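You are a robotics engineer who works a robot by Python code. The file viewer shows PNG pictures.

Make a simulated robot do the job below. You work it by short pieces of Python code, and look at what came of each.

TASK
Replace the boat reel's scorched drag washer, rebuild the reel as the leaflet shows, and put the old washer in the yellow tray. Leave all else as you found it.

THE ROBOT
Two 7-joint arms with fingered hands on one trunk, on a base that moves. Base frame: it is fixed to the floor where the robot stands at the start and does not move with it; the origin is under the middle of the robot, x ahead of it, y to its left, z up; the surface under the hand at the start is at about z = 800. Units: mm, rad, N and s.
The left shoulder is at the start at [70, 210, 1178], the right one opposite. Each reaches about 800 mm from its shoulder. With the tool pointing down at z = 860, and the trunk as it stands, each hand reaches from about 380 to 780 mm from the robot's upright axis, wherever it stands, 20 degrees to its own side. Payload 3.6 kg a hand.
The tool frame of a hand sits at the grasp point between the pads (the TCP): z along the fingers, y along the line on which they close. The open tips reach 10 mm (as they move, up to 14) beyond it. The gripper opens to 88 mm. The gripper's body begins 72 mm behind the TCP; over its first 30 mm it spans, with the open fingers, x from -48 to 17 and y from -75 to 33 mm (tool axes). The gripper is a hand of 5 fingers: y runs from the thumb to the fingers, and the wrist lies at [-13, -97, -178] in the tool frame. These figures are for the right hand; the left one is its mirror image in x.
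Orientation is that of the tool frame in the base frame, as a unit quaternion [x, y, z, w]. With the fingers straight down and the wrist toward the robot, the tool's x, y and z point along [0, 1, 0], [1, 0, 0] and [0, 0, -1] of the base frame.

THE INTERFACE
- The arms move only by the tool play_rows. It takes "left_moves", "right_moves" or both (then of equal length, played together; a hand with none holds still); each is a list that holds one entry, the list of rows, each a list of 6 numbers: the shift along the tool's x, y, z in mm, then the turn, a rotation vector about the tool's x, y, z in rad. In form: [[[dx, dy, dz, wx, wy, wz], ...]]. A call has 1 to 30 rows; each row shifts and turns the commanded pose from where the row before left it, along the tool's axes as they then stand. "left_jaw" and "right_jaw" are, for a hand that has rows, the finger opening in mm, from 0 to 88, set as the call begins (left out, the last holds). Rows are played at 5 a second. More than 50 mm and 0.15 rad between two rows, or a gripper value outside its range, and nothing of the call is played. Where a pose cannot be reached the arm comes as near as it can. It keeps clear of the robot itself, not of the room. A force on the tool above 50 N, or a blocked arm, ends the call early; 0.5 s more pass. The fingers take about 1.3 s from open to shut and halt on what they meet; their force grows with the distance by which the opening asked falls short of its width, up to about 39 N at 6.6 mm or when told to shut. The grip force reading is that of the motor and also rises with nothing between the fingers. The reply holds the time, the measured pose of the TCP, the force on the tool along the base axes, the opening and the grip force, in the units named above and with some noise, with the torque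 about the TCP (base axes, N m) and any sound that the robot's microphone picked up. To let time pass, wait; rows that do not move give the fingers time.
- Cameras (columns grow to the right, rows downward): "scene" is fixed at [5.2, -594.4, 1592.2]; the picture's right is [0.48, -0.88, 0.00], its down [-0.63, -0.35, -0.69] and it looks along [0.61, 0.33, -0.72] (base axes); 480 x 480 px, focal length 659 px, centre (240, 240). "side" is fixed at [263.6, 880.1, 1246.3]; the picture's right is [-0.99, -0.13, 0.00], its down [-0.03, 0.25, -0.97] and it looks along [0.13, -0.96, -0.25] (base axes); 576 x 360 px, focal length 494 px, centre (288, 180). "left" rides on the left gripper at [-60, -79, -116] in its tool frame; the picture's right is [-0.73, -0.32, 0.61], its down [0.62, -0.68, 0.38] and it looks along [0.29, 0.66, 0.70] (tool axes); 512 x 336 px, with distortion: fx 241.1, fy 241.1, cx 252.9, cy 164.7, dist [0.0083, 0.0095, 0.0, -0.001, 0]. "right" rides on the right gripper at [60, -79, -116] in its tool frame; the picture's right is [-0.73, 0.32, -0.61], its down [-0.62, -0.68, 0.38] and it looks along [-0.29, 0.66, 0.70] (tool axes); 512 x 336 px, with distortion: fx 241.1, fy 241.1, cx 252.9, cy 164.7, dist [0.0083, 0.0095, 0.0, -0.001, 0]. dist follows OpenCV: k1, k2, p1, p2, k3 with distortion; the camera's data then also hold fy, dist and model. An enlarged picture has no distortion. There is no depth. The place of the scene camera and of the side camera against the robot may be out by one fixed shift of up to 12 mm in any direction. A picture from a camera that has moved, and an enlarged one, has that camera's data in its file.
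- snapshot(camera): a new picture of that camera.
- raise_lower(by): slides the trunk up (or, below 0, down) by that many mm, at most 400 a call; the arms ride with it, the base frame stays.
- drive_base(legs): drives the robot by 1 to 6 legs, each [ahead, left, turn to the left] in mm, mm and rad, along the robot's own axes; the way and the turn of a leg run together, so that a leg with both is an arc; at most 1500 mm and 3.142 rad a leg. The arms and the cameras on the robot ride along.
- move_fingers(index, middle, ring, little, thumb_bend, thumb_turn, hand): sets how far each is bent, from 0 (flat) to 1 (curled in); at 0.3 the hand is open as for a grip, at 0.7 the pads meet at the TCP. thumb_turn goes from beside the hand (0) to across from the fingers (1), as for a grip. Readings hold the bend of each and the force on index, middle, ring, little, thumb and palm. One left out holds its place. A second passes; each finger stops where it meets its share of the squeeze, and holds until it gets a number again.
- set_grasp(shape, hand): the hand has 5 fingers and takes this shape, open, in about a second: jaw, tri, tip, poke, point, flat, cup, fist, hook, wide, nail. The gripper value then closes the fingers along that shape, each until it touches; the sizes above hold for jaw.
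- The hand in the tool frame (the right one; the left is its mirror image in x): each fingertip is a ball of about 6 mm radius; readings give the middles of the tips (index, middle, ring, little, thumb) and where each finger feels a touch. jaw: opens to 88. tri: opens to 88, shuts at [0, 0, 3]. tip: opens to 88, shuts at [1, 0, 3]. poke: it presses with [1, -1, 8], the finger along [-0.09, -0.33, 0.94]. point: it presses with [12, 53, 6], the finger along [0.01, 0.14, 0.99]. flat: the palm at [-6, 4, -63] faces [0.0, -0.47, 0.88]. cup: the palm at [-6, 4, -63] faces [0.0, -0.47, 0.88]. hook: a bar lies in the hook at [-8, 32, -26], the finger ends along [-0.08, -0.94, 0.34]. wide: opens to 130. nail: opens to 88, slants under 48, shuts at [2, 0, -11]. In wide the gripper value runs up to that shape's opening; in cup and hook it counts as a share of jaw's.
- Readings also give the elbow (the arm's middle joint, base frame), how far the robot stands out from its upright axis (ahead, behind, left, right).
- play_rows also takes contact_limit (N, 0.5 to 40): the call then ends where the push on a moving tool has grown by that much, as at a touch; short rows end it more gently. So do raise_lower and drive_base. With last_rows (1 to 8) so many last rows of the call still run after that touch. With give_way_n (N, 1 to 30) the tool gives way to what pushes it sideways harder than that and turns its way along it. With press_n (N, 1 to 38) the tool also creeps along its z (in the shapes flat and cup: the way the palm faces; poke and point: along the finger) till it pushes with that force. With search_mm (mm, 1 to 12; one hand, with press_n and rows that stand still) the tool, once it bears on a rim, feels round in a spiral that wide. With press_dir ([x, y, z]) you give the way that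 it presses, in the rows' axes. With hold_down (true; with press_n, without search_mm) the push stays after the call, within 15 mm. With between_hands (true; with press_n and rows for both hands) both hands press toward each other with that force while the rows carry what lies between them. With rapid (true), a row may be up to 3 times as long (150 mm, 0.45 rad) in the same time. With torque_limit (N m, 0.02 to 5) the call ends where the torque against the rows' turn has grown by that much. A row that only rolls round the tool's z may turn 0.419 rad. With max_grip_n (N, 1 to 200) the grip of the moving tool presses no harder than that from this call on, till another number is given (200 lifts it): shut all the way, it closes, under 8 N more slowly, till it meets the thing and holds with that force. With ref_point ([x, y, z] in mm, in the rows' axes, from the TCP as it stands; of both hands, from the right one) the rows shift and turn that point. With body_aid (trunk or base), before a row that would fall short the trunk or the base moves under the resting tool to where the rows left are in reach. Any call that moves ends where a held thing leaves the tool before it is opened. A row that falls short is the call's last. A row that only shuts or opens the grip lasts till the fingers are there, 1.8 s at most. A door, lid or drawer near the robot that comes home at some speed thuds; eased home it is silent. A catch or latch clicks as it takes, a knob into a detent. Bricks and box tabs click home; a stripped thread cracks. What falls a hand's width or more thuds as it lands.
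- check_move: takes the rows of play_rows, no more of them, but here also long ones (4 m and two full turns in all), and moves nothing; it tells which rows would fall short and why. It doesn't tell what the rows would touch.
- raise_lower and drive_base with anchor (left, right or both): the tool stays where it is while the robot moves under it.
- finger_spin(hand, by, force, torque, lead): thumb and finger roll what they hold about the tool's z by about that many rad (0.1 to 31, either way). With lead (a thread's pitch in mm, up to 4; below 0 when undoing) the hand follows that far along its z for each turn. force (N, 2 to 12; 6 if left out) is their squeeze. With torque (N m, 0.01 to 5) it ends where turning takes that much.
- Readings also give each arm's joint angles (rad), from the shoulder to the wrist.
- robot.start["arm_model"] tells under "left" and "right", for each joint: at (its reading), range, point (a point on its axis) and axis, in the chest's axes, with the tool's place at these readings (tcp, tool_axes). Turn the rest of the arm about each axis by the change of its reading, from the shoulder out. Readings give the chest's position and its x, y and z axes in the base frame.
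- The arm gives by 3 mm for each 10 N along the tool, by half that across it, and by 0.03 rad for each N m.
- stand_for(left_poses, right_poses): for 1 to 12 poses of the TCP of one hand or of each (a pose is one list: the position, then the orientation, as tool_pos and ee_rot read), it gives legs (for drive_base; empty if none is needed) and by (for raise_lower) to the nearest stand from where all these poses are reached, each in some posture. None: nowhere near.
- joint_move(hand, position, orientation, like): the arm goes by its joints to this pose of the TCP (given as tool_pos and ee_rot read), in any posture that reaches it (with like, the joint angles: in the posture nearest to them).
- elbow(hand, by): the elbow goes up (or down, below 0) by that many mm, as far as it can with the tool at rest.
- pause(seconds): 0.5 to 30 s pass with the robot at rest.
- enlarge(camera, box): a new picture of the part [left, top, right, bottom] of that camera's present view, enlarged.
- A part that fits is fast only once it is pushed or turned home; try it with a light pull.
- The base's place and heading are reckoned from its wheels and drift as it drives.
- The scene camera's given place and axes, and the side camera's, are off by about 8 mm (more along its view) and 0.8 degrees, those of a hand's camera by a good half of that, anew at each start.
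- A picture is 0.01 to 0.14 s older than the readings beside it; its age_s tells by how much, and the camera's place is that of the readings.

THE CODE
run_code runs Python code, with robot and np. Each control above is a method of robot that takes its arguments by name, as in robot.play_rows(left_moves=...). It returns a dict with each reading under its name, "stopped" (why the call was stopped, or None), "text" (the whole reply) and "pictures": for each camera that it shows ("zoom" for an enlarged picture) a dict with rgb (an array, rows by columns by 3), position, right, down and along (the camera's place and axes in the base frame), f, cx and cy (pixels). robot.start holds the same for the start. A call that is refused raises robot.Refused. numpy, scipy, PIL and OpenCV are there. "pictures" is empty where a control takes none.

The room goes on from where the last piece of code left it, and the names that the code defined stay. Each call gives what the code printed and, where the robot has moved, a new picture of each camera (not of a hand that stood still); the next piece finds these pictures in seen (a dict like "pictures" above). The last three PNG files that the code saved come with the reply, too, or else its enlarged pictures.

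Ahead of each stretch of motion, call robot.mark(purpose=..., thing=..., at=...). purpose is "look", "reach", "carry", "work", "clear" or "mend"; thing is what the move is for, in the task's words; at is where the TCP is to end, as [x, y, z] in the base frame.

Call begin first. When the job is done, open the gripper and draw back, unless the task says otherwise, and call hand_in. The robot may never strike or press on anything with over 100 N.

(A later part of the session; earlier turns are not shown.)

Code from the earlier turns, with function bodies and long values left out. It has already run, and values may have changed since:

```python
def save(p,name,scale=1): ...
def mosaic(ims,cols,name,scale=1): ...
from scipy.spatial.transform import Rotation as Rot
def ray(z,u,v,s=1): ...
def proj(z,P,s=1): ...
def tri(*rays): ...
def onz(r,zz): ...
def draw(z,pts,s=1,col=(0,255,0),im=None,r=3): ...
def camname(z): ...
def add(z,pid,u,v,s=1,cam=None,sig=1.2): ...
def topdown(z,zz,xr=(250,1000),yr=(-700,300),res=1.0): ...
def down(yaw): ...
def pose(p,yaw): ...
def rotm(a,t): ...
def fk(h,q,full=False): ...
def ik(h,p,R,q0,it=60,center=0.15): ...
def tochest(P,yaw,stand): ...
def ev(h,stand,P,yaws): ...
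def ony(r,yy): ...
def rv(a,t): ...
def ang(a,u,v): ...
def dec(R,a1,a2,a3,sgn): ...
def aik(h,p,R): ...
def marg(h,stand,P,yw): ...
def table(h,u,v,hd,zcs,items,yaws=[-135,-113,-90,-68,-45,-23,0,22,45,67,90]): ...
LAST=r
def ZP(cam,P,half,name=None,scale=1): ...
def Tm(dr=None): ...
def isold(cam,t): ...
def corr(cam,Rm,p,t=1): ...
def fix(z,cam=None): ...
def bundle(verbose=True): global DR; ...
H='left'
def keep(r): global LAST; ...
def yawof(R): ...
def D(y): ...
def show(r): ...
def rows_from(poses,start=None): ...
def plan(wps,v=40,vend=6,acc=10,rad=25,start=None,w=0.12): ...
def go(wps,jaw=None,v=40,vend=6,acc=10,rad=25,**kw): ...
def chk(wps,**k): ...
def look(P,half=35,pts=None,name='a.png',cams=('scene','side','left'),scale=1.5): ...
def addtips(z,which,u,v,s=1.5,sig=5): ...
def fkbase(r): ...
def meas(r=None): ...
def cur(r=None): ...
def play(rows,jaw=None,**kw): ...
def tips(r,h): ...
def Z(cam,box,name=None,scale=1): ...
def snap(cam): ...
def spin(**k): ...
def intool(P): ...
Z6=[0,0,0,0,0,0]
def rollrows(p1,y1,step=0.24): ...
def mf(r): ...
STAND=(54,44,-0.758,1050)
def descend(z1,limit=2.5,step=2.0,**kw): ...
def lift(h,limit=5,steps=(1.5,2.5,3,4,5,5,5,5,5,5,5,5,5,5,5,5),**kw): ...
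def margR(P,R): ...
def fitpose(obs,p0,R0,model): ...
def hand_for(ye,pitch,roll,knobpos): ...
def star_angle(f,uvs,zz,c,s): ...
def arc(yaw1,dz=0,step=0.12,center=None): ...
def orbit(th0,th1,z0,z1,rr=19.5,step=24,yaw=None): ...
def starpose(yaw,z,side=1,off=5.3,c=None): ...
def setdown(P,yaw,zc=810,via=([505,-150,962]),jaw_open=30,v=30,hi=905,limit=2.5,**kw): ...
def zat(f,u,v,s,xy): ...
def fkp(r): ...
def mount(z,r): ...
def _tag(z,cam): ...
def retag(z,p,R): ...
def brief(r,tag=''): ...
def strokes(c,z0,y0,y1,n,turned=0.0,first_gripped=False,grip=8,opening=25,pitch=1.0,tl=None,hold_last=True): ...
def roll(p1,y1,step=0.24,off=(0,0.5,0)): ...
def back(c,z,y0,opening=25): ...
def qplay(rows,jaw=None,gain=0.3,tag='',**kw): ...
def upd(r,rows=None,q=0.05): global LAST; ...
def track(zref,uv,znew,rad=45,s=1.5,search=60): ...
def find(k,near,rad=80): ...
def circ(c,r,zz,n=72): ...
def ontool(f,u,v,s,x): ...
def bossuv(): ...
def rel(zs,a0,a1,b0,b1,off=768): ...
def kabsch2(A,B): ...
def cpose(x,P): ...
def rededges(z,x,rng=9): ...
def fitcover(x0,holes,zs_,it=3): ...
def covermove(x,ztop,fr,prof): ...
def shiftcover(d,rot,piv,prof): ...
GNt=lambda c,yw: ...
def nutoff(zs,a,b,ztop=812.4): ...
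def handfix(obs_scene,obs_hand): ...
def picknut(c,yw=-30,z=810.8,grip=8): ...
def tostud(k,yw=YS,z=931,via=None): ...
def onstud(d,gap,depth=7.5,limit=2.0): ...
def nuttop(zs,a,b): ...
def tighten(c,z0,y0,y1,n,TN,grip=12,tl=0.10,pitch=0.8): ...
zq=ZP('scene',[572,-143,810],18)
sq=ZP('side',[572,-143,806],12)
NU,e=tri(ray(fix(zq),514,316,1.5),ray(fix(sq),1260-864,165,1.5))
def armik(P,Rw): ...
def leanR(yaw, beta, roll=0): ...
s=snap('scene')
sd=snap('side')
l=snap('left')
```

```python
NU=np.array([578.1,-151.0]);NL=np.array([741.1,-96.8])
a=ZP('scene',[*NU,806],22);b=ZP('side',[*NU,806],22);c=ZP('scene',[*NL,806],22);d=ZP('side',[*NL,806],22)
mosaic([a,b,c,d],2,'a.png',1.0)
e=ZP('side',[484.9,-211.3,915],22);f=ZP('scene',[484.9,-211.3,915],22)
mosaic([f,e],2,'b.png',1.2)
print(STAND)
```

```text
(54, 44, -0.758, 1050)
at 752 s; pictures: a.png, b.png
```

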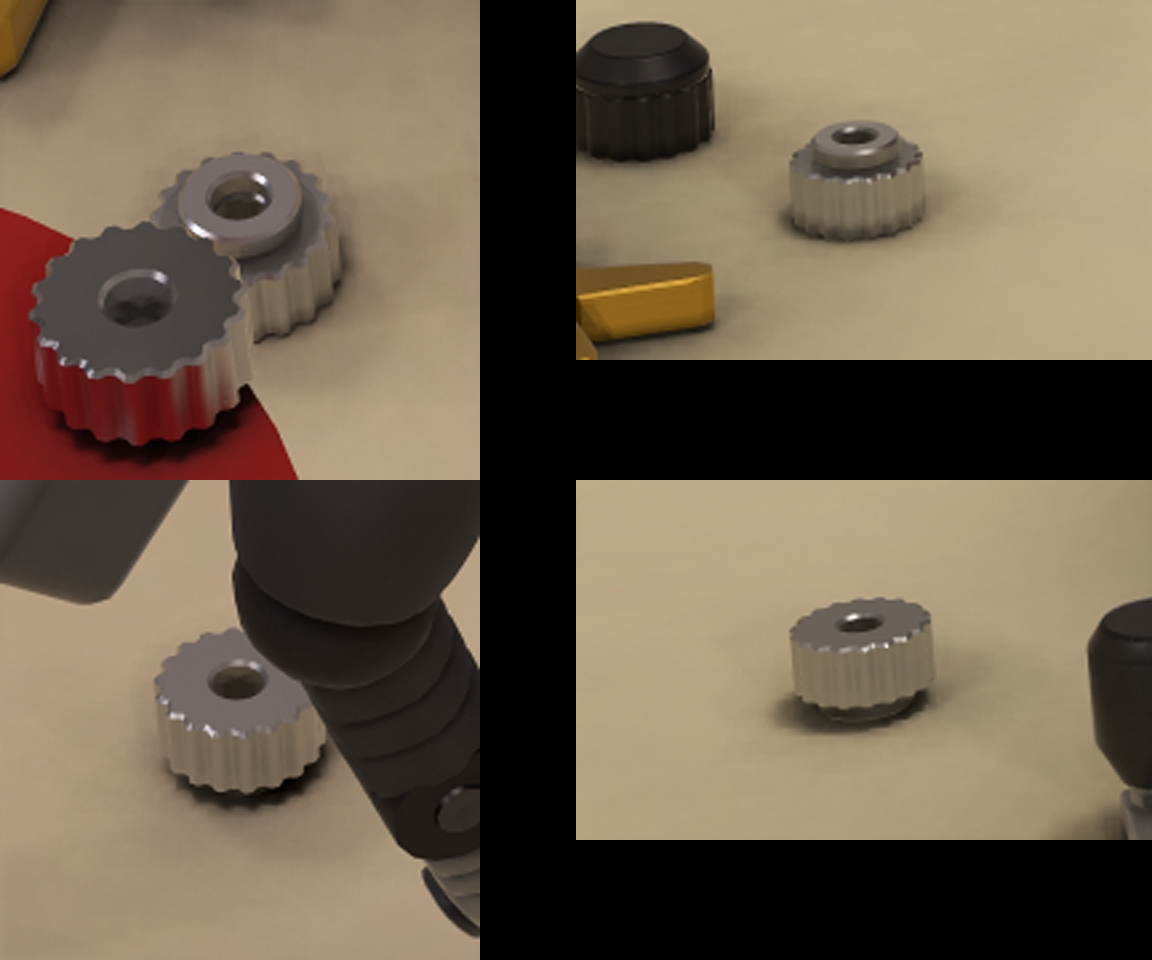

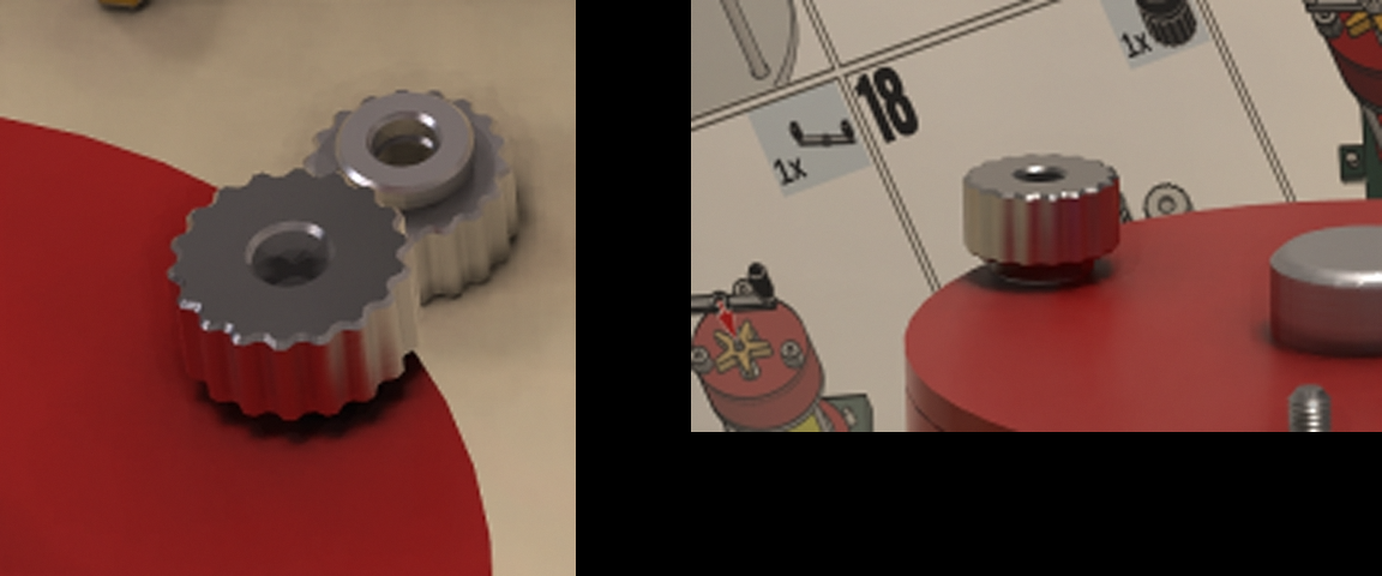

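```python
def seqrows(poses,start=None):
    return rows_from(poses,start)
FL=np.array([662,-218.])
for yw in (-80,-90,-100,-110):
    poses=[(np.r_[NU,850],leanR(yw,25)),(np.r_[NU,811],leanR(yw,25)),(np.r_[NU,836],leanR(yw,20)),(np.r_[FL,836],leanR(yw,-30)),(np.r_[FL,813],leanR(yw,-52)),(np.r_[FL,813],leanR(yw,-10)),(np.r_[FL,813],leanR(yw,30)),(np.r_[FL,813],leanR(yw,-10)),(np.r_[FL,813],leanR(yw,-52)),(np.r_[FL,850],D(-30))]
    r=robot.check_move(left_moves=[rows_from(poses)]);print(yw,r['text'])
    for P,Rw in poses[1:8:1]:
        Q,E,mg=armik(P,Rw)
        if len(mg): k=np.argmax(mg);print('   ',np.round(mg[k],2),np.round(Q[k],2),np.round(E[k]))
        else: print('    none')
print([ (j['range']) for j in robot.start['arm_model']['left']['joints']] if 'joints' in robot.start['arm_model']['left'] else robot.start['arm_model']['left'])
```

```text
-80 every row is in reach
left fingertips at the last pose, as now bent (base frame): [[661.0, -225.0, 847.0], [668.0, -213.0, 847.0], [668.0, -196.0, 897.0], [672.0, -187.0, 902.0], [657.0, -215.0, 847.0]]
    0.68 [ 1.59  1.08 -1.86  1.64  2.18 -0.73 -0.28] [ 548.  224. 1045.]
    0.67 [ 1.69  1.1  -1.89  1.72  2.04 -0.74 -0.15] [ 546.  230. 1060.]
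    0.57 [ 1.76  0.81 -2.    1.72  0.86 -0.82  0.48] [ 555.  144. 1081.]
    0.35 [ 1.74  0.69 -2.18  1.81  0.35 -1.06  0.78] [ 552.  107. 1076.]
    0.69 [ 1.6   0.85 -1.81  1.52  1.37 -0.72  0.09] [ 556.  152. 1050.]
    0.37 [ 1.47  0.7  -1.73  0.89  2.46 -1.04 -0.59] [ 552.  107. 1021.]
    0.69 [ 1.6   0.85 -1.81  1.52  1.37 -0.72  0.09] [ 556.  152. 1050.]
-90 every row is in reach
left fingertips at the last pose, as now bent (base frame): [[661.0, -225.0, 847.0], [668.0, -213.0, 847.0], [667.0, -196.0, 897.0], [672.0, -187.0, 902.0], [657.0, -215.0, 847.0]]
    0.53 [ 1.55  1.03 -1.8   1.53  2.28 -0.88 -0.5 ] [ 551.  206. 1039.]
    0.57 [ 1.76  1.04 -1.99  1.62  2.27 -0.81 -0.46] [ 550.  211. 1072.]
    0.68 [ 1.66  0.88 -1.87  1.71  0.96 -0.73  0.18] [ 556.  163. 1062.]
    0.5 [ 1.6   0.83 -1.99  1.84  0.27 -0.91  0.55] [ 556.  148. 1045.]
    0.71 [ 1.58  0.85 -1.79  1.46  1.58 -0.71 -0.26] [ 556.  152. 1047.]
    0.15 [ 1.5   0.55 -1.88  0.6   2.66 -1.26 -0.84] [ 541.   61. 1022.]
    0.71 [ 1.58  0.85 -1.79  1.46  1.58 -0.71 -0.26] [ 556.  152. 1047.]
-100 left hand would fall short: row 7 (row 7: joint 5, 6 at its end (1 is at the shoulder); short by 1.0 mm and 0.052 rad; another posture of the arm reaches the last pose; with body_aid the robot looks for a place from which the rows are in reach)
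left fingertips at the last pose, as now bent (base frame): [[661.0, -225.0, 847.0], [668.0, -213.0, 847.0], [668.0, -196.0, 897.0], [672.0, -187.0, 902.0], [657.0, -215.0, 847.0]]
    0.41 [ 1.61  0.94 -1.9   1.41  2.43 -1.   -0.73] [ 555.  181. 1048.]
    0.46 [ 1.71  0.98 -1.94  1.51  2.36 -0.96 -0.67] [ 553.  193. 1066.]
    0.73 [ 1.55  0.93 -1.72  1.68  1.14 -0.68 -0.2 ] [ 555.  176. 1042.]
    0.67 [ 1.39  0.94 -1.71  1.84  0.31 -0.74  0.24] [ 552.  183. 1009.]
    0.68 [ 1.64  0.83 -1.89  1.39  1.89 -0.68 -0.63] [ 556.  145. 1058.]
    none
    0.68 [ 1.64  0.83 -1.89  1.39  1.89 -0.68 -0.63] [ 556.  145. 1058.]
-110 left hand would fall short: row 7 (row 7: joint 6 at its end (1 is at the shoulder); short by 0.0 mm and 0.209 rad; another posture of the arm reaches the last pose; with body_aid the robot looks for a place from which the rows are in reach)
left fingertips at the last pose, as now bent (base frame): [[661.0, -225.0, 847.0], [668.0, -213.0, 847.0], [667.0, -196.0, 897.0], [672.0, -187.0, 902.0], [657.0, -215.0, 847.0]]
    0.28 [ 1.64  0.85 -1.98  1.29  2.54 -1.13 -0.93] [ 556.  154. 1055.]
    0.34 [ 1.75  0.9  -2.02  1.4   2.49 -1.07 -0.89] [ 555.  169. 1075.]
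    0.79 [ 1.54  0.95 -1.69  1.62  1.42 -0.62 -0.59] [ 555.  181. 1040.]
    0.7 [ 0.8   0.91 -0.93  1.81  0.62 -0.7  -0.53] [521. 206. 919.]
    0.64 [ 1.62  0.8  -1.86  1.29  2.08 -0.77 -0.96] [ 556.  138. 1053.]
    none
    0.64 [ 1.62  0.8  -1.86  1.29  2.08 -0.77 -0.96] [ 556.  138. 1053.]
{'at': [1.93156, 0.28746, -1.64811, 1.55614, 1.29503, -1.41284, 1.30219], 'range': [[-1.15192, 2.96706], [-0.40143, 2.56563], [-2.56563, 2.56563], [0.03491, 2.51327], [-2.86234, 2.86234], [-1.41372, 1.41372], [-3.00197, 3.00197]], 'point': [[66.9, 143.6, 0.2], [66.9, 211.6, 0.1], [149.4, 237.7, 31.4], [350.4, 270.8, 105.4], [404.7, 190.8, 118.5], [465.0, 2.3, 125.3], [498.3, 2.3, 81.5]], 'axis': [[0.0, -1.0, 0.0011], [-0.3555, 0.001, 0.9347], [-0.8964, -0.2838, -0.3406], [0.334, 0.073, -0.9398], [-0.3046, 0.9518, -0.0343], [-0.7674, -0.2666, -0.5831], [-0.6051, 0.0003, 0.7962]], 'slides': [False, False, False, False, False, False, False], 'tcp': [562.7, -10.4, -52.1], 'tool_axes': [[-0.0009, 1.0, -0.0011], [1.0, 0.0009, 0.0041], [0.0041, -0.0011, -1.0]]}
at 752 s; pictures: scene, side
```

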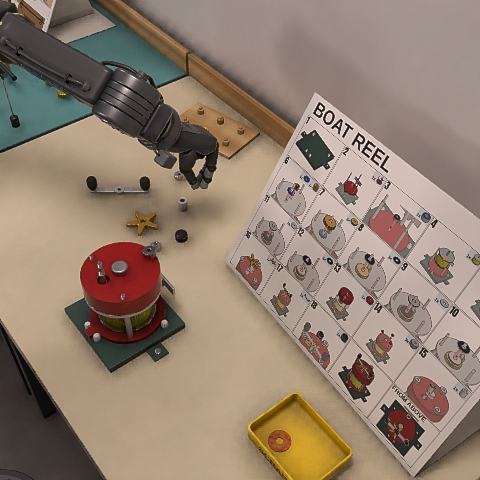

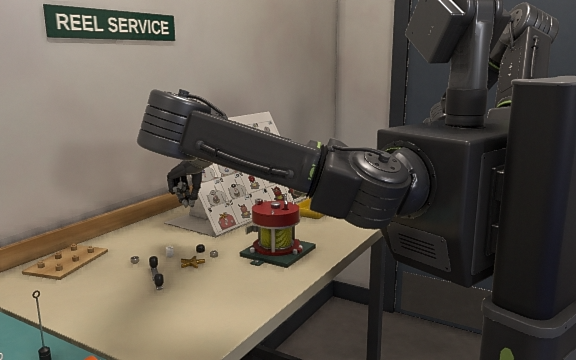

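```python
def bm(P,Rw):
    Q,E,mg=armik(P,Rw);return mg.max() if len(mg) else -1
for xy in [(560,-50),(590,-30),(560,0),(680,-210),(700,-205),(720,-195),(690,-225)]:
    for yw in (-70,-80,-90,-100):
        m=[bm(np.r_[xy,812],leanR(yw,b)) for b in (-52,-25,0,20)]
        Rw=leanR(yw,-52);cam=np.r_[xy,812]+Rw.apply([-60,-79,-116]);wr=np.r_[xy,812]+Rw.apply([13,-97,-178])
        print(xy,yw,np.round(m,2),'cam',np.round(cam),'wrist',np.round(wr),'d reel',round(np.linalg.norm(wr[:2]-[443,-190])))
```

```text
(560, -50) -70 [-1.    0.09  0.28  0.48] cam [412. -20. 836.] wrist [403.  -4. 932.] d reel 190
(560, -50) -80 [0.   0.11 0.34 0.57] cam [420.   6. 836.] wrist [413.  23. 932.] d reel 215
(560, -50) -90 [-1.    0.14  0.41  0.53] cam [432.  29. 836.] wrist [428.  47. 932.] d reel 237
(560, -50) -100 [0.02 0.19 0.47 0.45] cam [447.  50. 836.] wrist [447.  68. 932.] d reel 259
(590, -30) -70 [0.05 0.15 0.37 0.59] cam [442.   0. 836.] wrist [433.  16. 932.] d reel 206
(590, -30) -80 [0.04 0.18 0.43 0.57] cam [450.  26. 836.] wrist [443.  43. 932.] d reel 233
(590, -30) -90 [0.05 0.22 0.5  0.49] cam [462.  49. 836.] wrist [458.  67. 932.] d reel 257
(590, -30) -100 [0.09 0.28 0.57 0.4 ] cam [477.  70. 836.] wrist [477.  88. 932.] d reel 281
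(560, 0) -70 [-1.    0.01  0.23  0.45] cam [412.  30. 836.] wrist [403.  46. 932.] d reel 239
(560, 0) -80 [-1.    0.04  0.29  0.53] cam [420.  56. 836.] wrist [413.  73. 932.] d reel 264
(560, 0) -90 [-1.    0.09  0.36  0.54] cam [432.  79. 836.] wrist [428.  97. 932.] d reel 287
(560, 0) -100 [-1.    0.14  0.43  0.38] cam [447. 100. 836.] wrist [447. 118. 932.] d reel 309
(680, -210) -70 [0.27 0.56 0.68 0.64] cam [ 532. -180.  836.] wrist [ 523. -164.  932.] d reel 84
(680, -210) -80 [0.38 0.65 0.7  0.47] cam [ 540. -154.  836.] wrist [ 533. -137.  932.] d reel 104
(680, -210) -90 [0.56 0.73 0.64 0.3 ] cam [ 552. -131.  836.] wrist [ 548. -113.  932.] d reel 130
(680, -210) -100 [0.72 0.76 0.57 0.09] cam [ 567. -110.  836.] wrist [567. -92. 932.] d reel 158
(700, -205) -70 [0.32 0.6  0.7  0.58] cam [ 552. -175.  836.] wrist [ 543. -159.  932.] d reel 104
(700, -205) -80 [0.44 0.67 0.68 0.42] cam [ 560. -149.  836.] wrist [ 553. -132.  932.] d reel 124
(700, -205) -90 [0.62 0.75 0.64 0.21] cam [ 572. -126.  836.] wrist [ 568. -108.  932.] d reel 149
(700, -205) -100 [ 0.77  0.78  0.5  -1.  ] cam [ 587. -105.  836.] wrist [587. -87. 932.] d reel 177
(720, -195) -70 [0.35 0.63 0.7  0.51] cam [ 572. -165.  836.] wrist [ 563. -149.  932.] d reel 126
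(720, -195) -80 [0.5  0.7  0.65 0.33] cam [ 580. -139.  836.] wrist [ 573. -122.  932.] d reel 146
(720, -195) -90 [ 0.66  0.78  0.58 -1.  ] cam [ 592. -116.  836.] wrist [588. -98. 932.] d reel 172
(720, -195) -100 [ 0.83  0.81  0.45 -1.  ] cam [607. -95. 836.] wrist [607. -77. 932.] d reel 199
(690, -225) -70 [0.3  0.58 0.7  0.6 ] cam [ 542. -195.  836.] wrist [ 533. -179.  932.] d reel 90
(690, -225) -80 [0.42 0.65 0.69 0.44] cam [ 550. -169.  836.] wrist [ 543. -152.  932.] d reel 107
(690, -225) -90 [0.59 0.76 0.65 0.23] cam [ 562. -146.  836.] wrist [ 558. -128.  932.] d reel 130
(690, -225) -100 [ 0.77  0.78  0.52 -1.  ] cam [ 577. -125.  836.] wrist [ 577. -107.  932.] d reel 158
at 752 s; pictures: none, as the robot has not moved
```

```python
FL=np.array([700,-205.]);YF=-86
robot.mark(purpose='mend',thing='dropped thumb nut (reach to turn it over)',at=[*NU,811])
r=robot.set_grasp(shape='tip',hand='left');upd(r,[]);show(r)
Rp=leanR(YF,22)
TB=np.array([-1.0,0.5,3.0])   # middle between the two tip balls, tool frame (checked below)
wps=[(np.r_[NU,862]+[14,-6,0],leanR(YF+8,19)),(np.r_[NU,822]-Rp.apply(TB),Rp)]
r=go(wps,jaw=31,v=30,acc=8,vend=4,max_grip_n=3)
zs=look(np.r_[NU,812],28,pts=circ(NU,9,809.1,24),cams=('scene','side','left'))
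```

```text
t 752.9 stop: None | p [ 646.3 -197.4  910.3] yaw -25.7 tilt [ 0.22 -0.13] F [-0.4, 0.5, 0.6] M [-0.03, 0.04, -0.04] open 82.5 grip 0.1 ff [0.1, 0.0, 0.0, 0.0, 0.0, 0.1]
   tips [[-0.7, 48.2, 2.0], [7.9, -5.2, -37.8], [20.8, -6.8, -46.8], [30.4, -6.4, -51.8], [-0.6, -47.2, 1.9]] q [2.018, 0.787, -2.053, 1.744, 1.206, -1.168, 1.361] chest z 1050.1
t 755.9 stop: None | p [ 581.8 -150.5  825.7] yaw -85.8 tilt [-21.33  -1.68] F [-0.4, 1.0, -0.4] M [-0.02, 0.0, -0.01] open 30.8 grip 0.0 ff [0.1, 0.0, 0.0, 0.0, 0.0, 0.0]
   tips [[0.1, 21.2, 3.7], [7.0, -3.4, -39.5], [21.2, -6.2, -46.0], [31.2, -7.3, -51.8], [0.0, -22.8, 2.1]] q [1.597, 1.08, -1.803, 1.637, 2.152, -0.822, -0.342] chest z 1050.3
   * left joints allow a turn about the tool's z of: [0.873, -2.269]
   est [ 580.89 -150.42  825.  ]
at 756 s; pictures: scene, left, side, a.png
```

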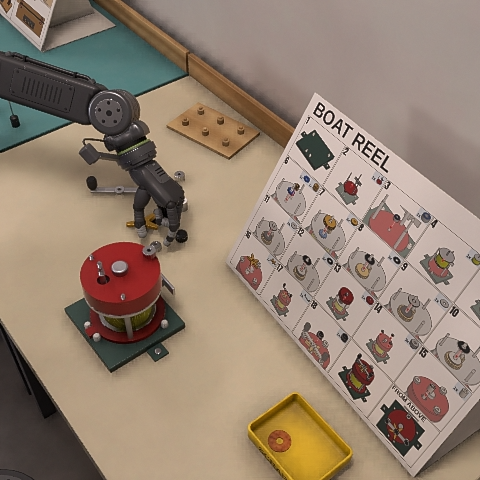

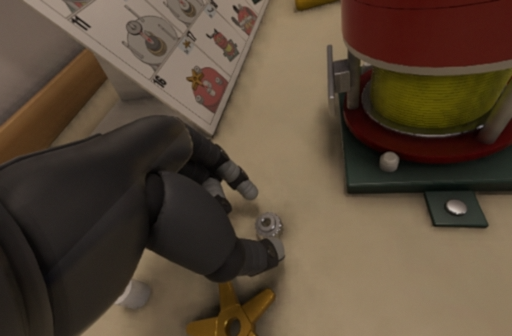

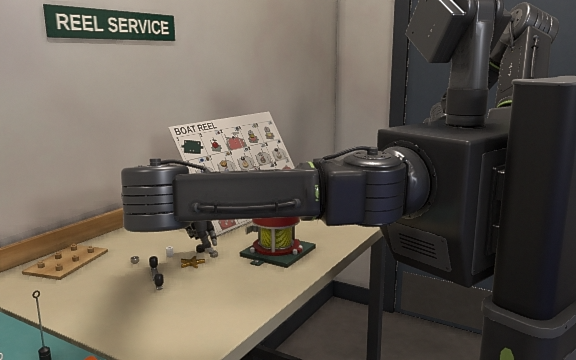

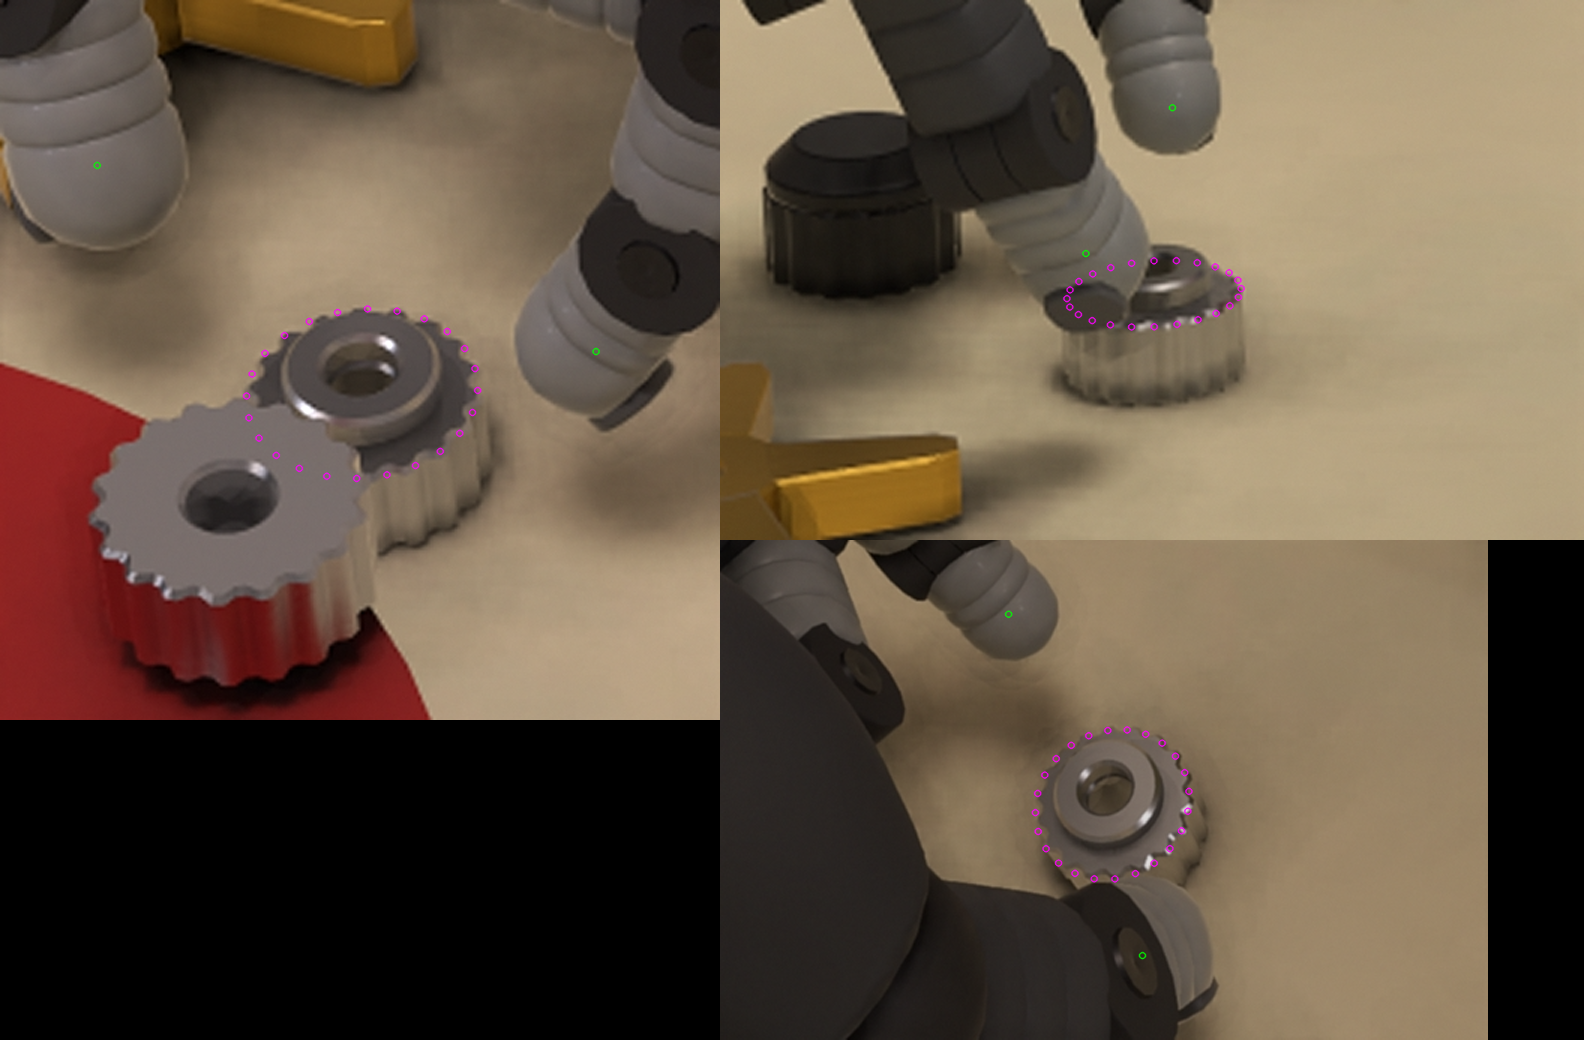

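```python
f0,f1,f2=[fix(z) for z in zs]
I,e1=tri(ray(f0,578,353,1.5),ray(f1,1167-720,101,1.5));T,e2=tri(ray(f0,101,168,1.5),ray(f1,1090-720,262,1.5))
print(I,e1,intool(I));print(T,e2,intool(T));print('mid',(I+T)/2,'est',tips(LAST,H)[[0,4]].mean(0))
N1,e=tri(ray(f0,360,371,1.5),ray(f1,1153-720,262,1.5));N2,e2=tri(ray(f0,360,371,1.5),ray(f2,1105-720,787-540,1.5));print(N1,e,N2,e2,onz(ray(f2,1105-720,787-540,1.5),812.4))
```

```text
[ 580.74 -170.68  822.23] [0.77, 0.77] [-0.43 20.19  3.18]
[ 578.4  -127.87  822.32] [0.39, 0.39] [  0.19 -22.67   2.8 ]
mid [ 579.57 -149.27  822.27] est [ 579.8  -149.7   822.29]
[ 577.93 -151.36  812.32] [0.27, 0.27] [ 577.82 -151.34  812.1 ] [0.05, 0.05] [ 577.83 -151.21  812.4 ]
at 756 s; pictures: none, as the robot has not moved
```

```python
p,R=cur();d=np.array([-1.6,-1.7])
pr=[(0.5,2.5),(0.9,5.5),(1,8.5),(1,11),(1,12.5),(1,13.7),(1,14.7),(1,15.5),(1,16.3),(1,17)]
r=play(rows_from([(p+np.r_[d*s,-z],R) for s,z in pr]),jaw=26,contact_limit=2.0)
zs=look(np.r_[NU,808],24,pts=circ(NU,9,809.1,24),cams=('scene','side','left'))
```

```text
t 758.1 stop: stopped in row 8 (left hand): the force on the tool changed by as much as was asked; the commanded pose now lies on the row's line, as far along as the tool got | p [ 578.2 -153.1  810.3] yaw -85.9 tilt [-21.23  -1.55] F [-0.5, 0.1, -1.4] M [0.02, 0.02, 0.0] open 25.2 grip 0.1 ff [0.0, 0.0, 0.1, 0.0, 0.0, 0.1]
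   tips [[-0.4, 18.6, 3.7], [7.0, -3.4, -39.5], [21.2, -6.2, -46.0], [31.2, -7.3, -51.8], [-0.3, -20.2, 1.9]] q [1.562, 1.072, -1.801, 1.635, 2.142, -0.792, -0.351] chest z 1050.3
   * left joints allow a turn about the tool's z of: [0.873, -2.269]
   * stopped in row 8 (left hand): the force on the tool changed by as much as was asked; the commanded pose now lies on the row's line, as far along as the tool got
   est [ 578.2 -153.1  810.3]
at 758 s; pictures: scene, left, side, a.png
```

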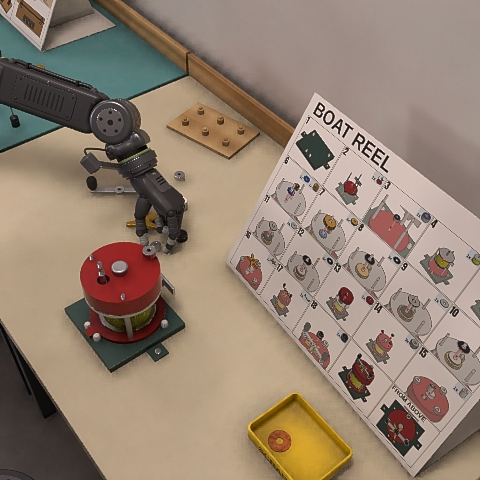

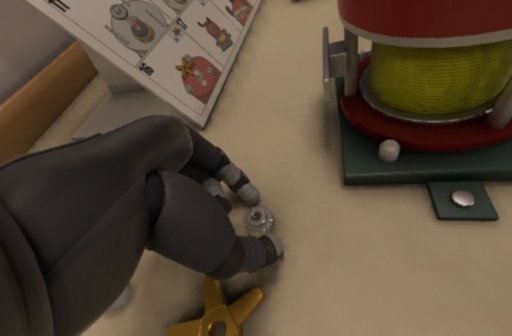

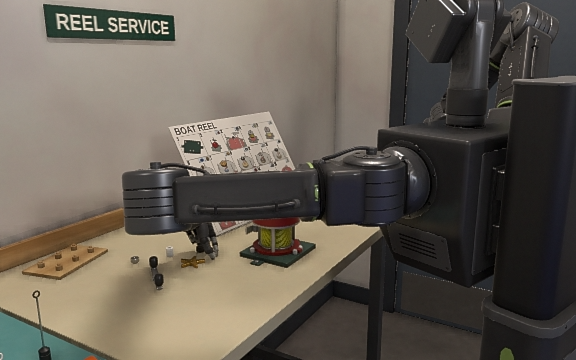

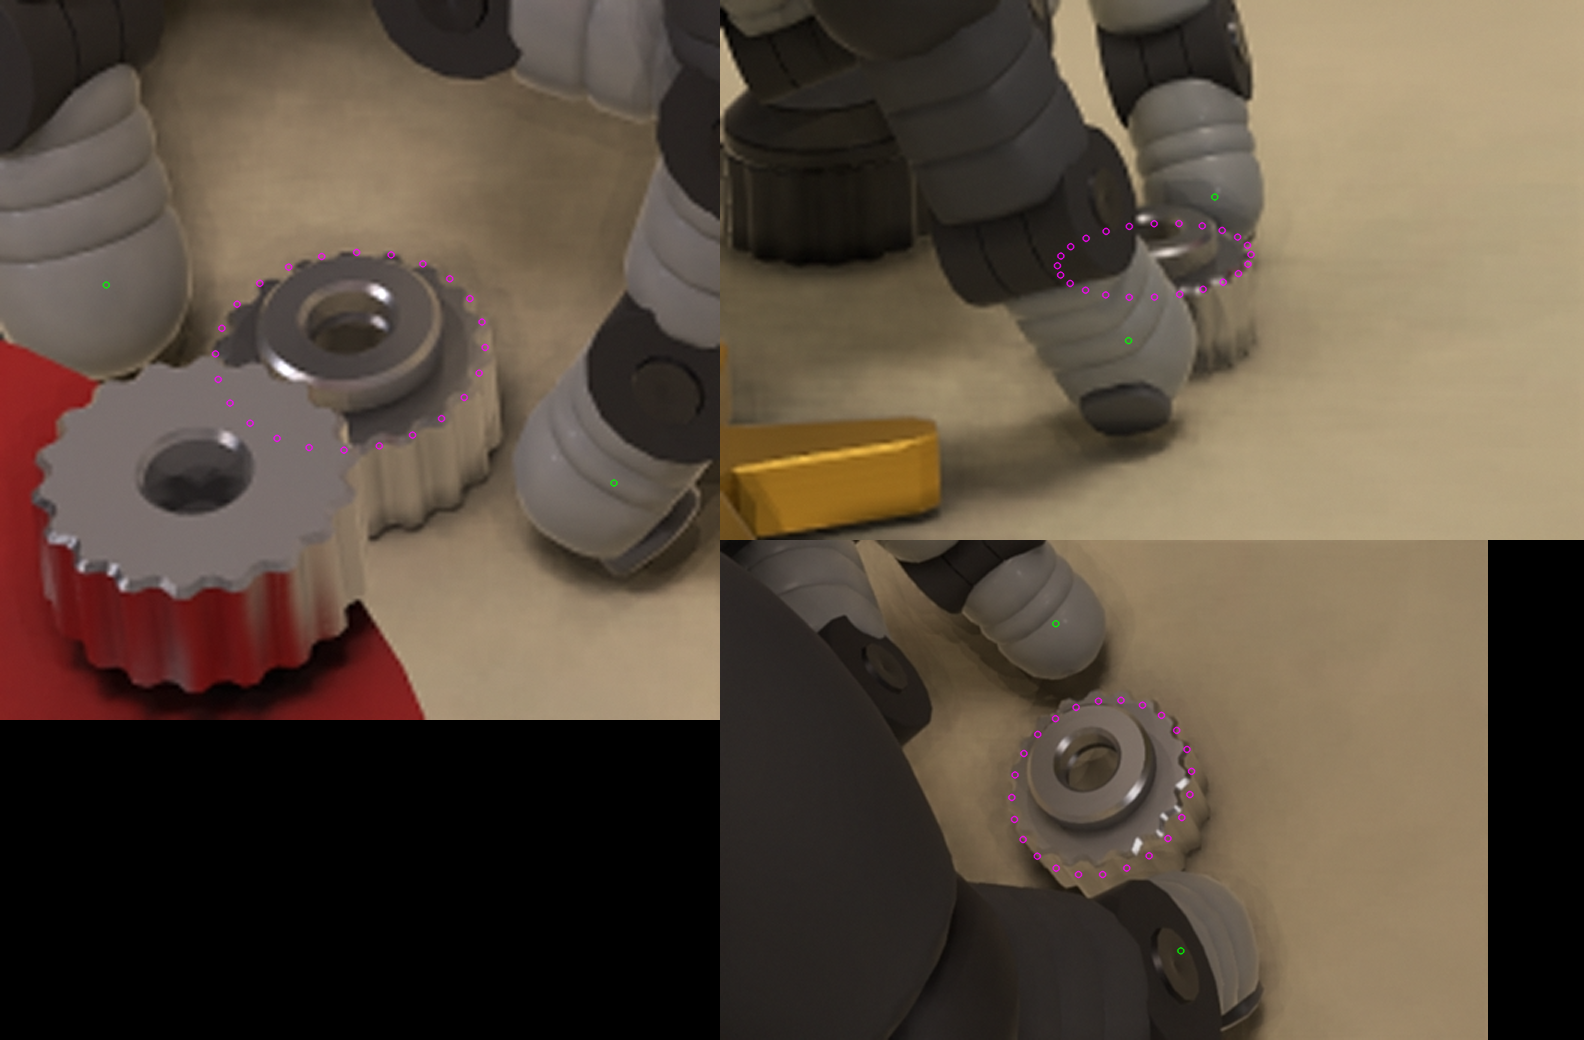

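```python
f0,f1,f2=[fix(z) for z in zs]
I,e1=tri(ray(f0,588,485,1.5),ray(f1,1202-720,185,1.5));T,e2=tri(ray(f0,103,287,1.5),ray(f1,1128-720,352,1.5))
print(I,e1,intool(I));print(T,e2,intool(T));print('mid',(I+T)/2,'est',tips(LAST,H)[[0,4]])
N2=onz(ray(f2,1087-720,762-540,1.5),812.4);print(N2,intool(np.r_[N2[:2],807.5]))
```

```text
[ 577.61 -170.52  808.  ] [1.24, 1.24] [-0.84 17.33  2.83]
[ 575.85 -132.53  807.83] [0.18, 0.18] [  0.1  -20.69   2.61]
mid [ 576.73 -151.52  807.92] est [[ 577.79 -171.78  807.02]
 [ 575.78 -133.02  808.64]]
[ 578.18 -151.85  812.4 ] [ 1.1  -1.25  2.57]
at 758 s; pictures: none, as the robot has not moved
```

```python
p,R=cur();dn=R.inv().apply([0,0,-1]).tolist()
rows=rows_from([(p+[1.1,0,0],R)])+[Z6]*5
r=play(rows,jaw=12.5,max_grip_n=3.5,press_n=1.5,press_dir=dn)
print(r.get('left_touch'))
zs=look(np.r_[NU,808],24,pts=circ(NU,9,809.1,24),cams=('scene','side','left'))
```

```text
t 759.5 stop: None | p [ 580.1 -153.   810. ] yaw -85.8 tilt [-21.33  -1.57] F [-1.0, 0.6, 1.9] M [0.01, -0.02, 0.03] open 14.0 grip 2.9 ff [2.5, 0.0, 0.1, 0.0, 3.6, 0.0]
   tips [[-1.0, 11.9, 2.5], [7.2, -2.2, -44.4], [20.8, -4.9, -50.6], [30.2, -6.2, -54.9], [0.4, -15.1, 1.4]] q [1.56, 1.07, -1.799, 1.63, 2.143, -0.794, -0.354] chest z 1050.4
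   * left_mean force: [-0.16, 0.12, 0.85]
   * left_touch: [[0.1, 7.7, 3.1], -, -, -, [1.8, -12.9, 4.4]]
   * right_mean force: [0.03, -0.18, -0.01]
   * left joints allow a turn about the tool's z of: [0.873, -2.269]
   est [ 580.1 -153.   810. ]
[[0.1, 7.7, 3.1], None, None, None, [1.8, -12.9, 4.4]]
at 760 s; pictures: scene, left, side, a.png
```

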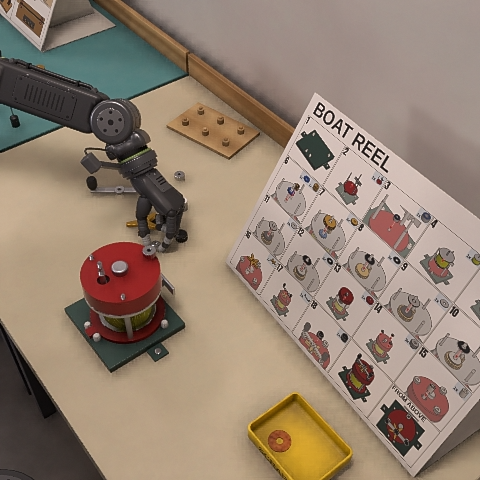

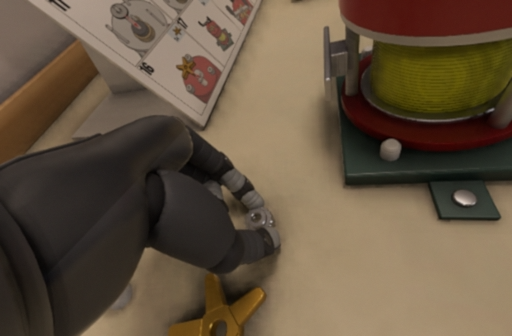

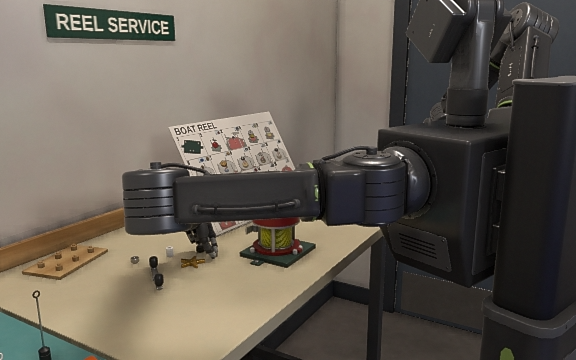

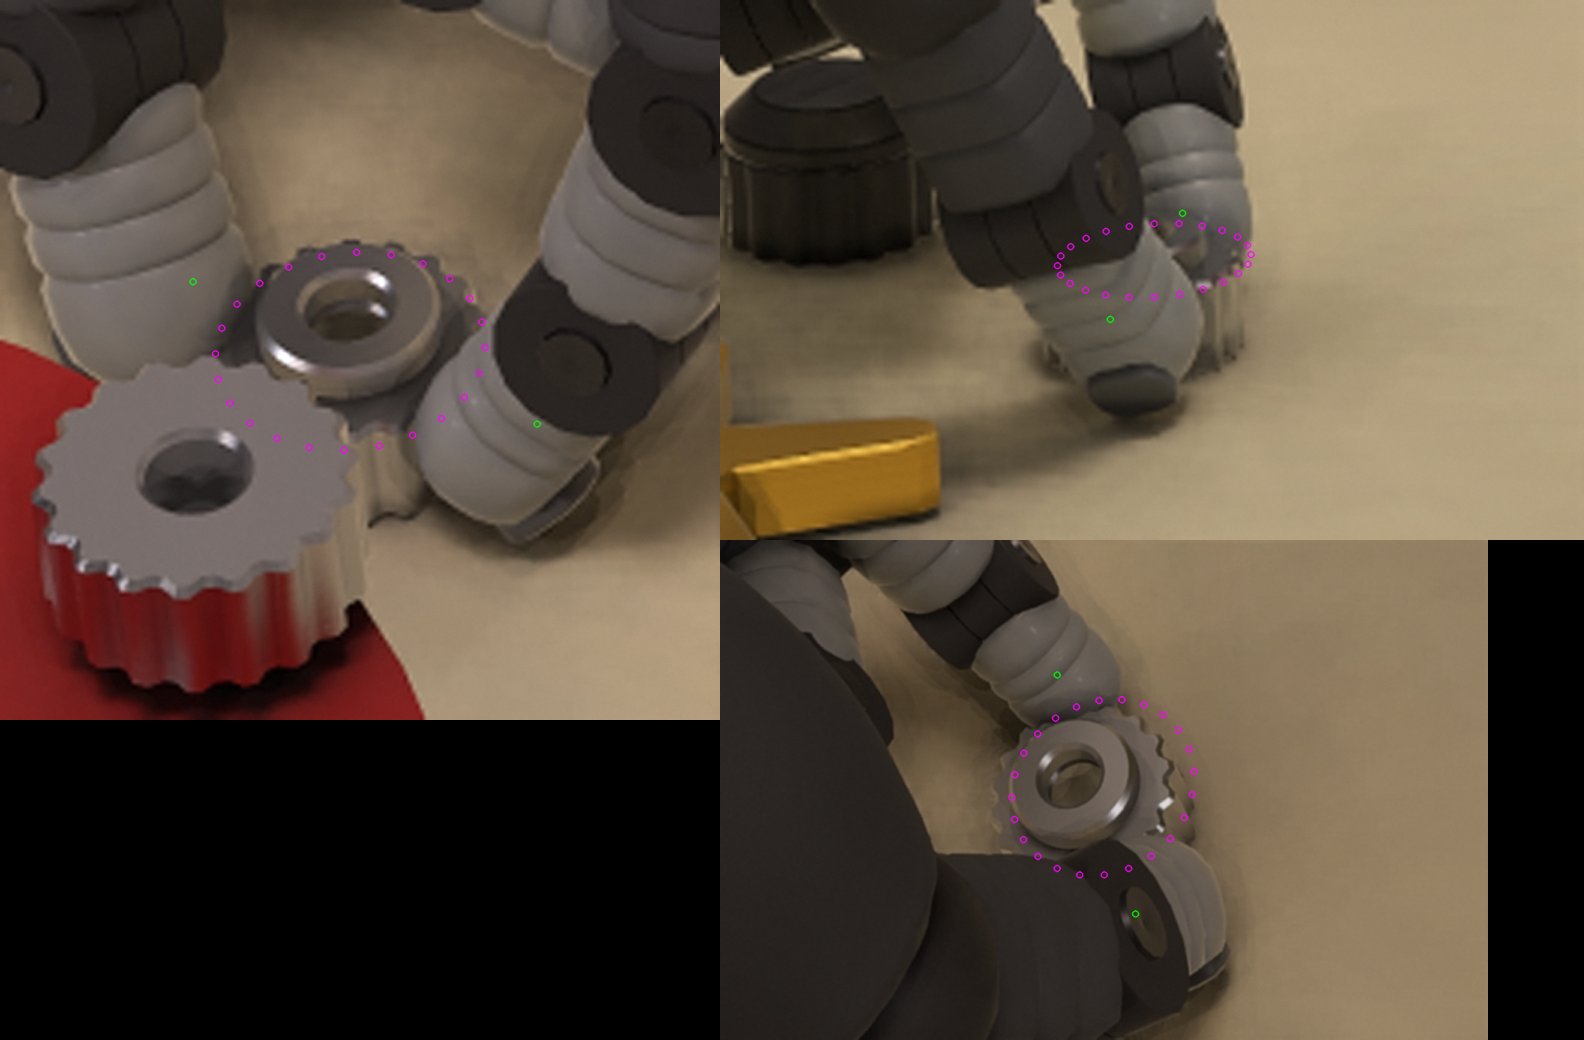

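```python
robot.mark(purpose='mend',thing='dropped thumb nut (lay it on its side)',at=[*FL,813])
zh0=zs[2]
p,R=cur()
r=play(rows_from([(p+[0,0,z],R) for z in (1,2.5,4.5,7,9.5,11,11.5)]))
print(r.get('left_touch'))
zs=look(cur()[0]+cur()[1].apply([0,0,3]),24,cams=('scene','side','left'))
```

```text
t 761.5 stop: None | p [ 577.8 -151.6  820.7] yaw -85.9 tilt [-21.23  -1.55] F [-0.2, -0.7, 0.1] M [-0.04, 0.02, 0.03] open 14.2 grip 2.5 ff [2.6, 0.0, 0.0, 0.0, 2.4, 0.0]
   tips [[-1.6, 12.4, 3.4], [7.2, -2.2, -44.4], [20.8, -4.9, -50.6], [30.2, -6.2, -54.9], [0.4, -15.1, 1.4]] q [1.58, 1.08, -1.792, 1.648, 2.135, -0.812, -0.33] chest z 1050.3
   * left_touch: [[-0.4, 6.7, 2.8], -, -, -, [1.2, -9.9, 2.7]]
   * left joints allow a turn about the tool's z of: [0.873, -2.269]
   est [ 579.04 -152.35  821.13]
[[-0.4, 6.7, 2.8], None, None, None, [1.2, -9.9, 2.7]]
at 762 s; pictures: scene, left, side, a.png
```

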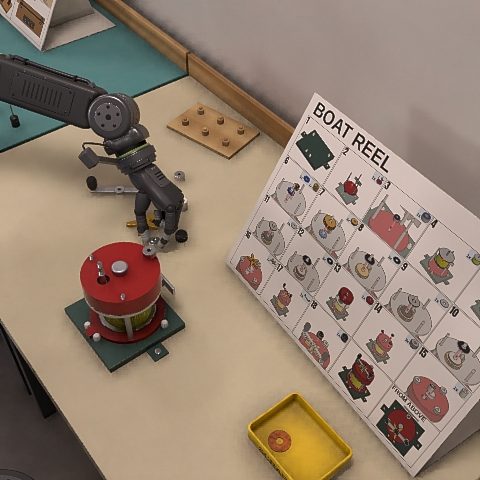

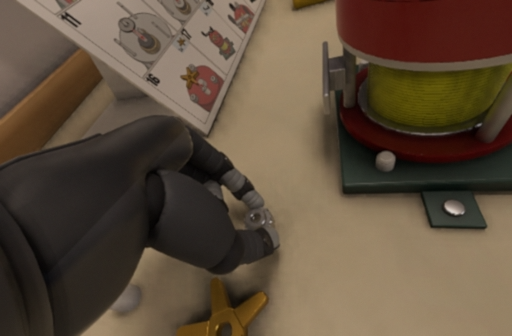

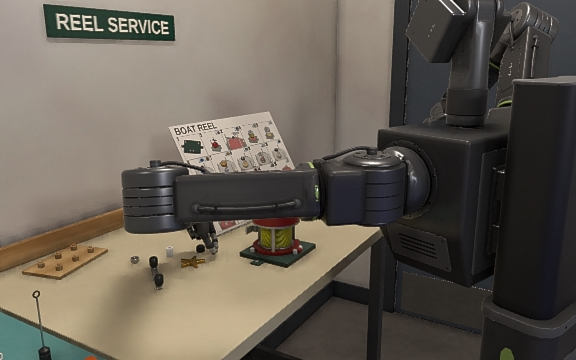

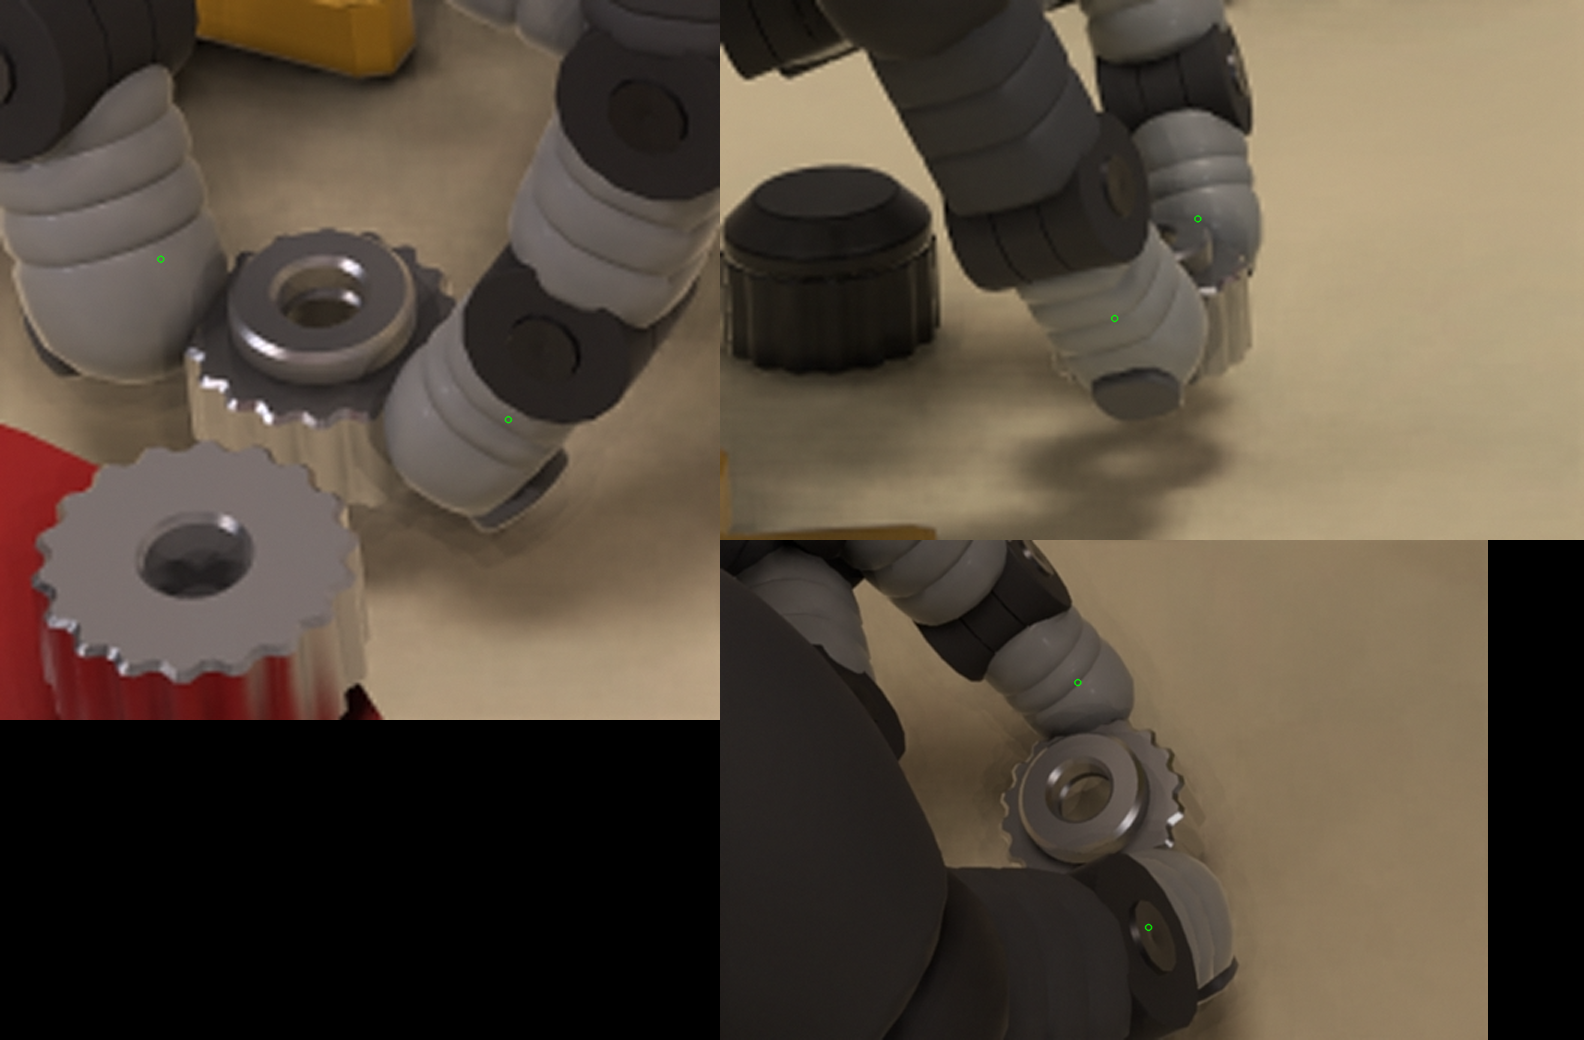

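```python
TB=np.array([0.3,-1.4,2.6])
def bp(P,beta,yw=YF,roll_=0):
    Rw=leanR(yw,beta,roll_);return (np.array(P,float)-Rw.apply(TB),Rw)
wps=[bp([586,-155,833],20),bp([650,-184,834],-5),bp([692,-202,826],-40),bp([*FL,816],-52)]
chk(wps,v=16,acc=5,vend=3,rad=15)
r=go(wps,v=16,acc=5,vend=3,rad=15)
print(r.get('left_touch'))
zs=look(cur()[0]+cur()[1].apply([0,0,3]),24,cams=('scene','side','left'))
```

```text
15 every row is in reach
left fingertips at the last pose, as now bent (base frame): [[701.0, -219.0, 814.0], [668.0, -206.0, 849.0], [671.0, -204.0, 865.0], [674.0, -202.0, 875.0], [699.0, -192.0, 816.0]]
t 765.1 stop: None | p [ 698.  -206.4  816.5] yaw -86.2 tilt [45.05  3.05] F [0.0, -0.1, 0.1] M [0.0, 0.02, 0.04] open 14.1 grip 3.7 ff [2.5, 0.0, 0.0, 0.1, 2.4, 0.0]
   tips [[-0.9, 11.5, 4.0], [7.1, -2.7, -44.5], [20.9, -5.1, -51.5], [30.6, -5.4, -56.1], [0.4, -15.1, 1.4]] q [1.618, 0.857, -1.99, 1.773, 0.312, -0.888, 0.534] chest z 1050.3
   * left_touch: [[0.0, 7.1, 3.4], -, -, -, [2.0, -10.2, 1.6]]
   * left joints allow a turn about the tool's z of: [2.269, -0.873]
   est [ 697.93 -206.48  816.95]
[[0.0, 7.1, 3.4], None, None, None, [2.0, -10.2, 1.6]]
at 765 s; pictures: scene, left, side, a.png
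```

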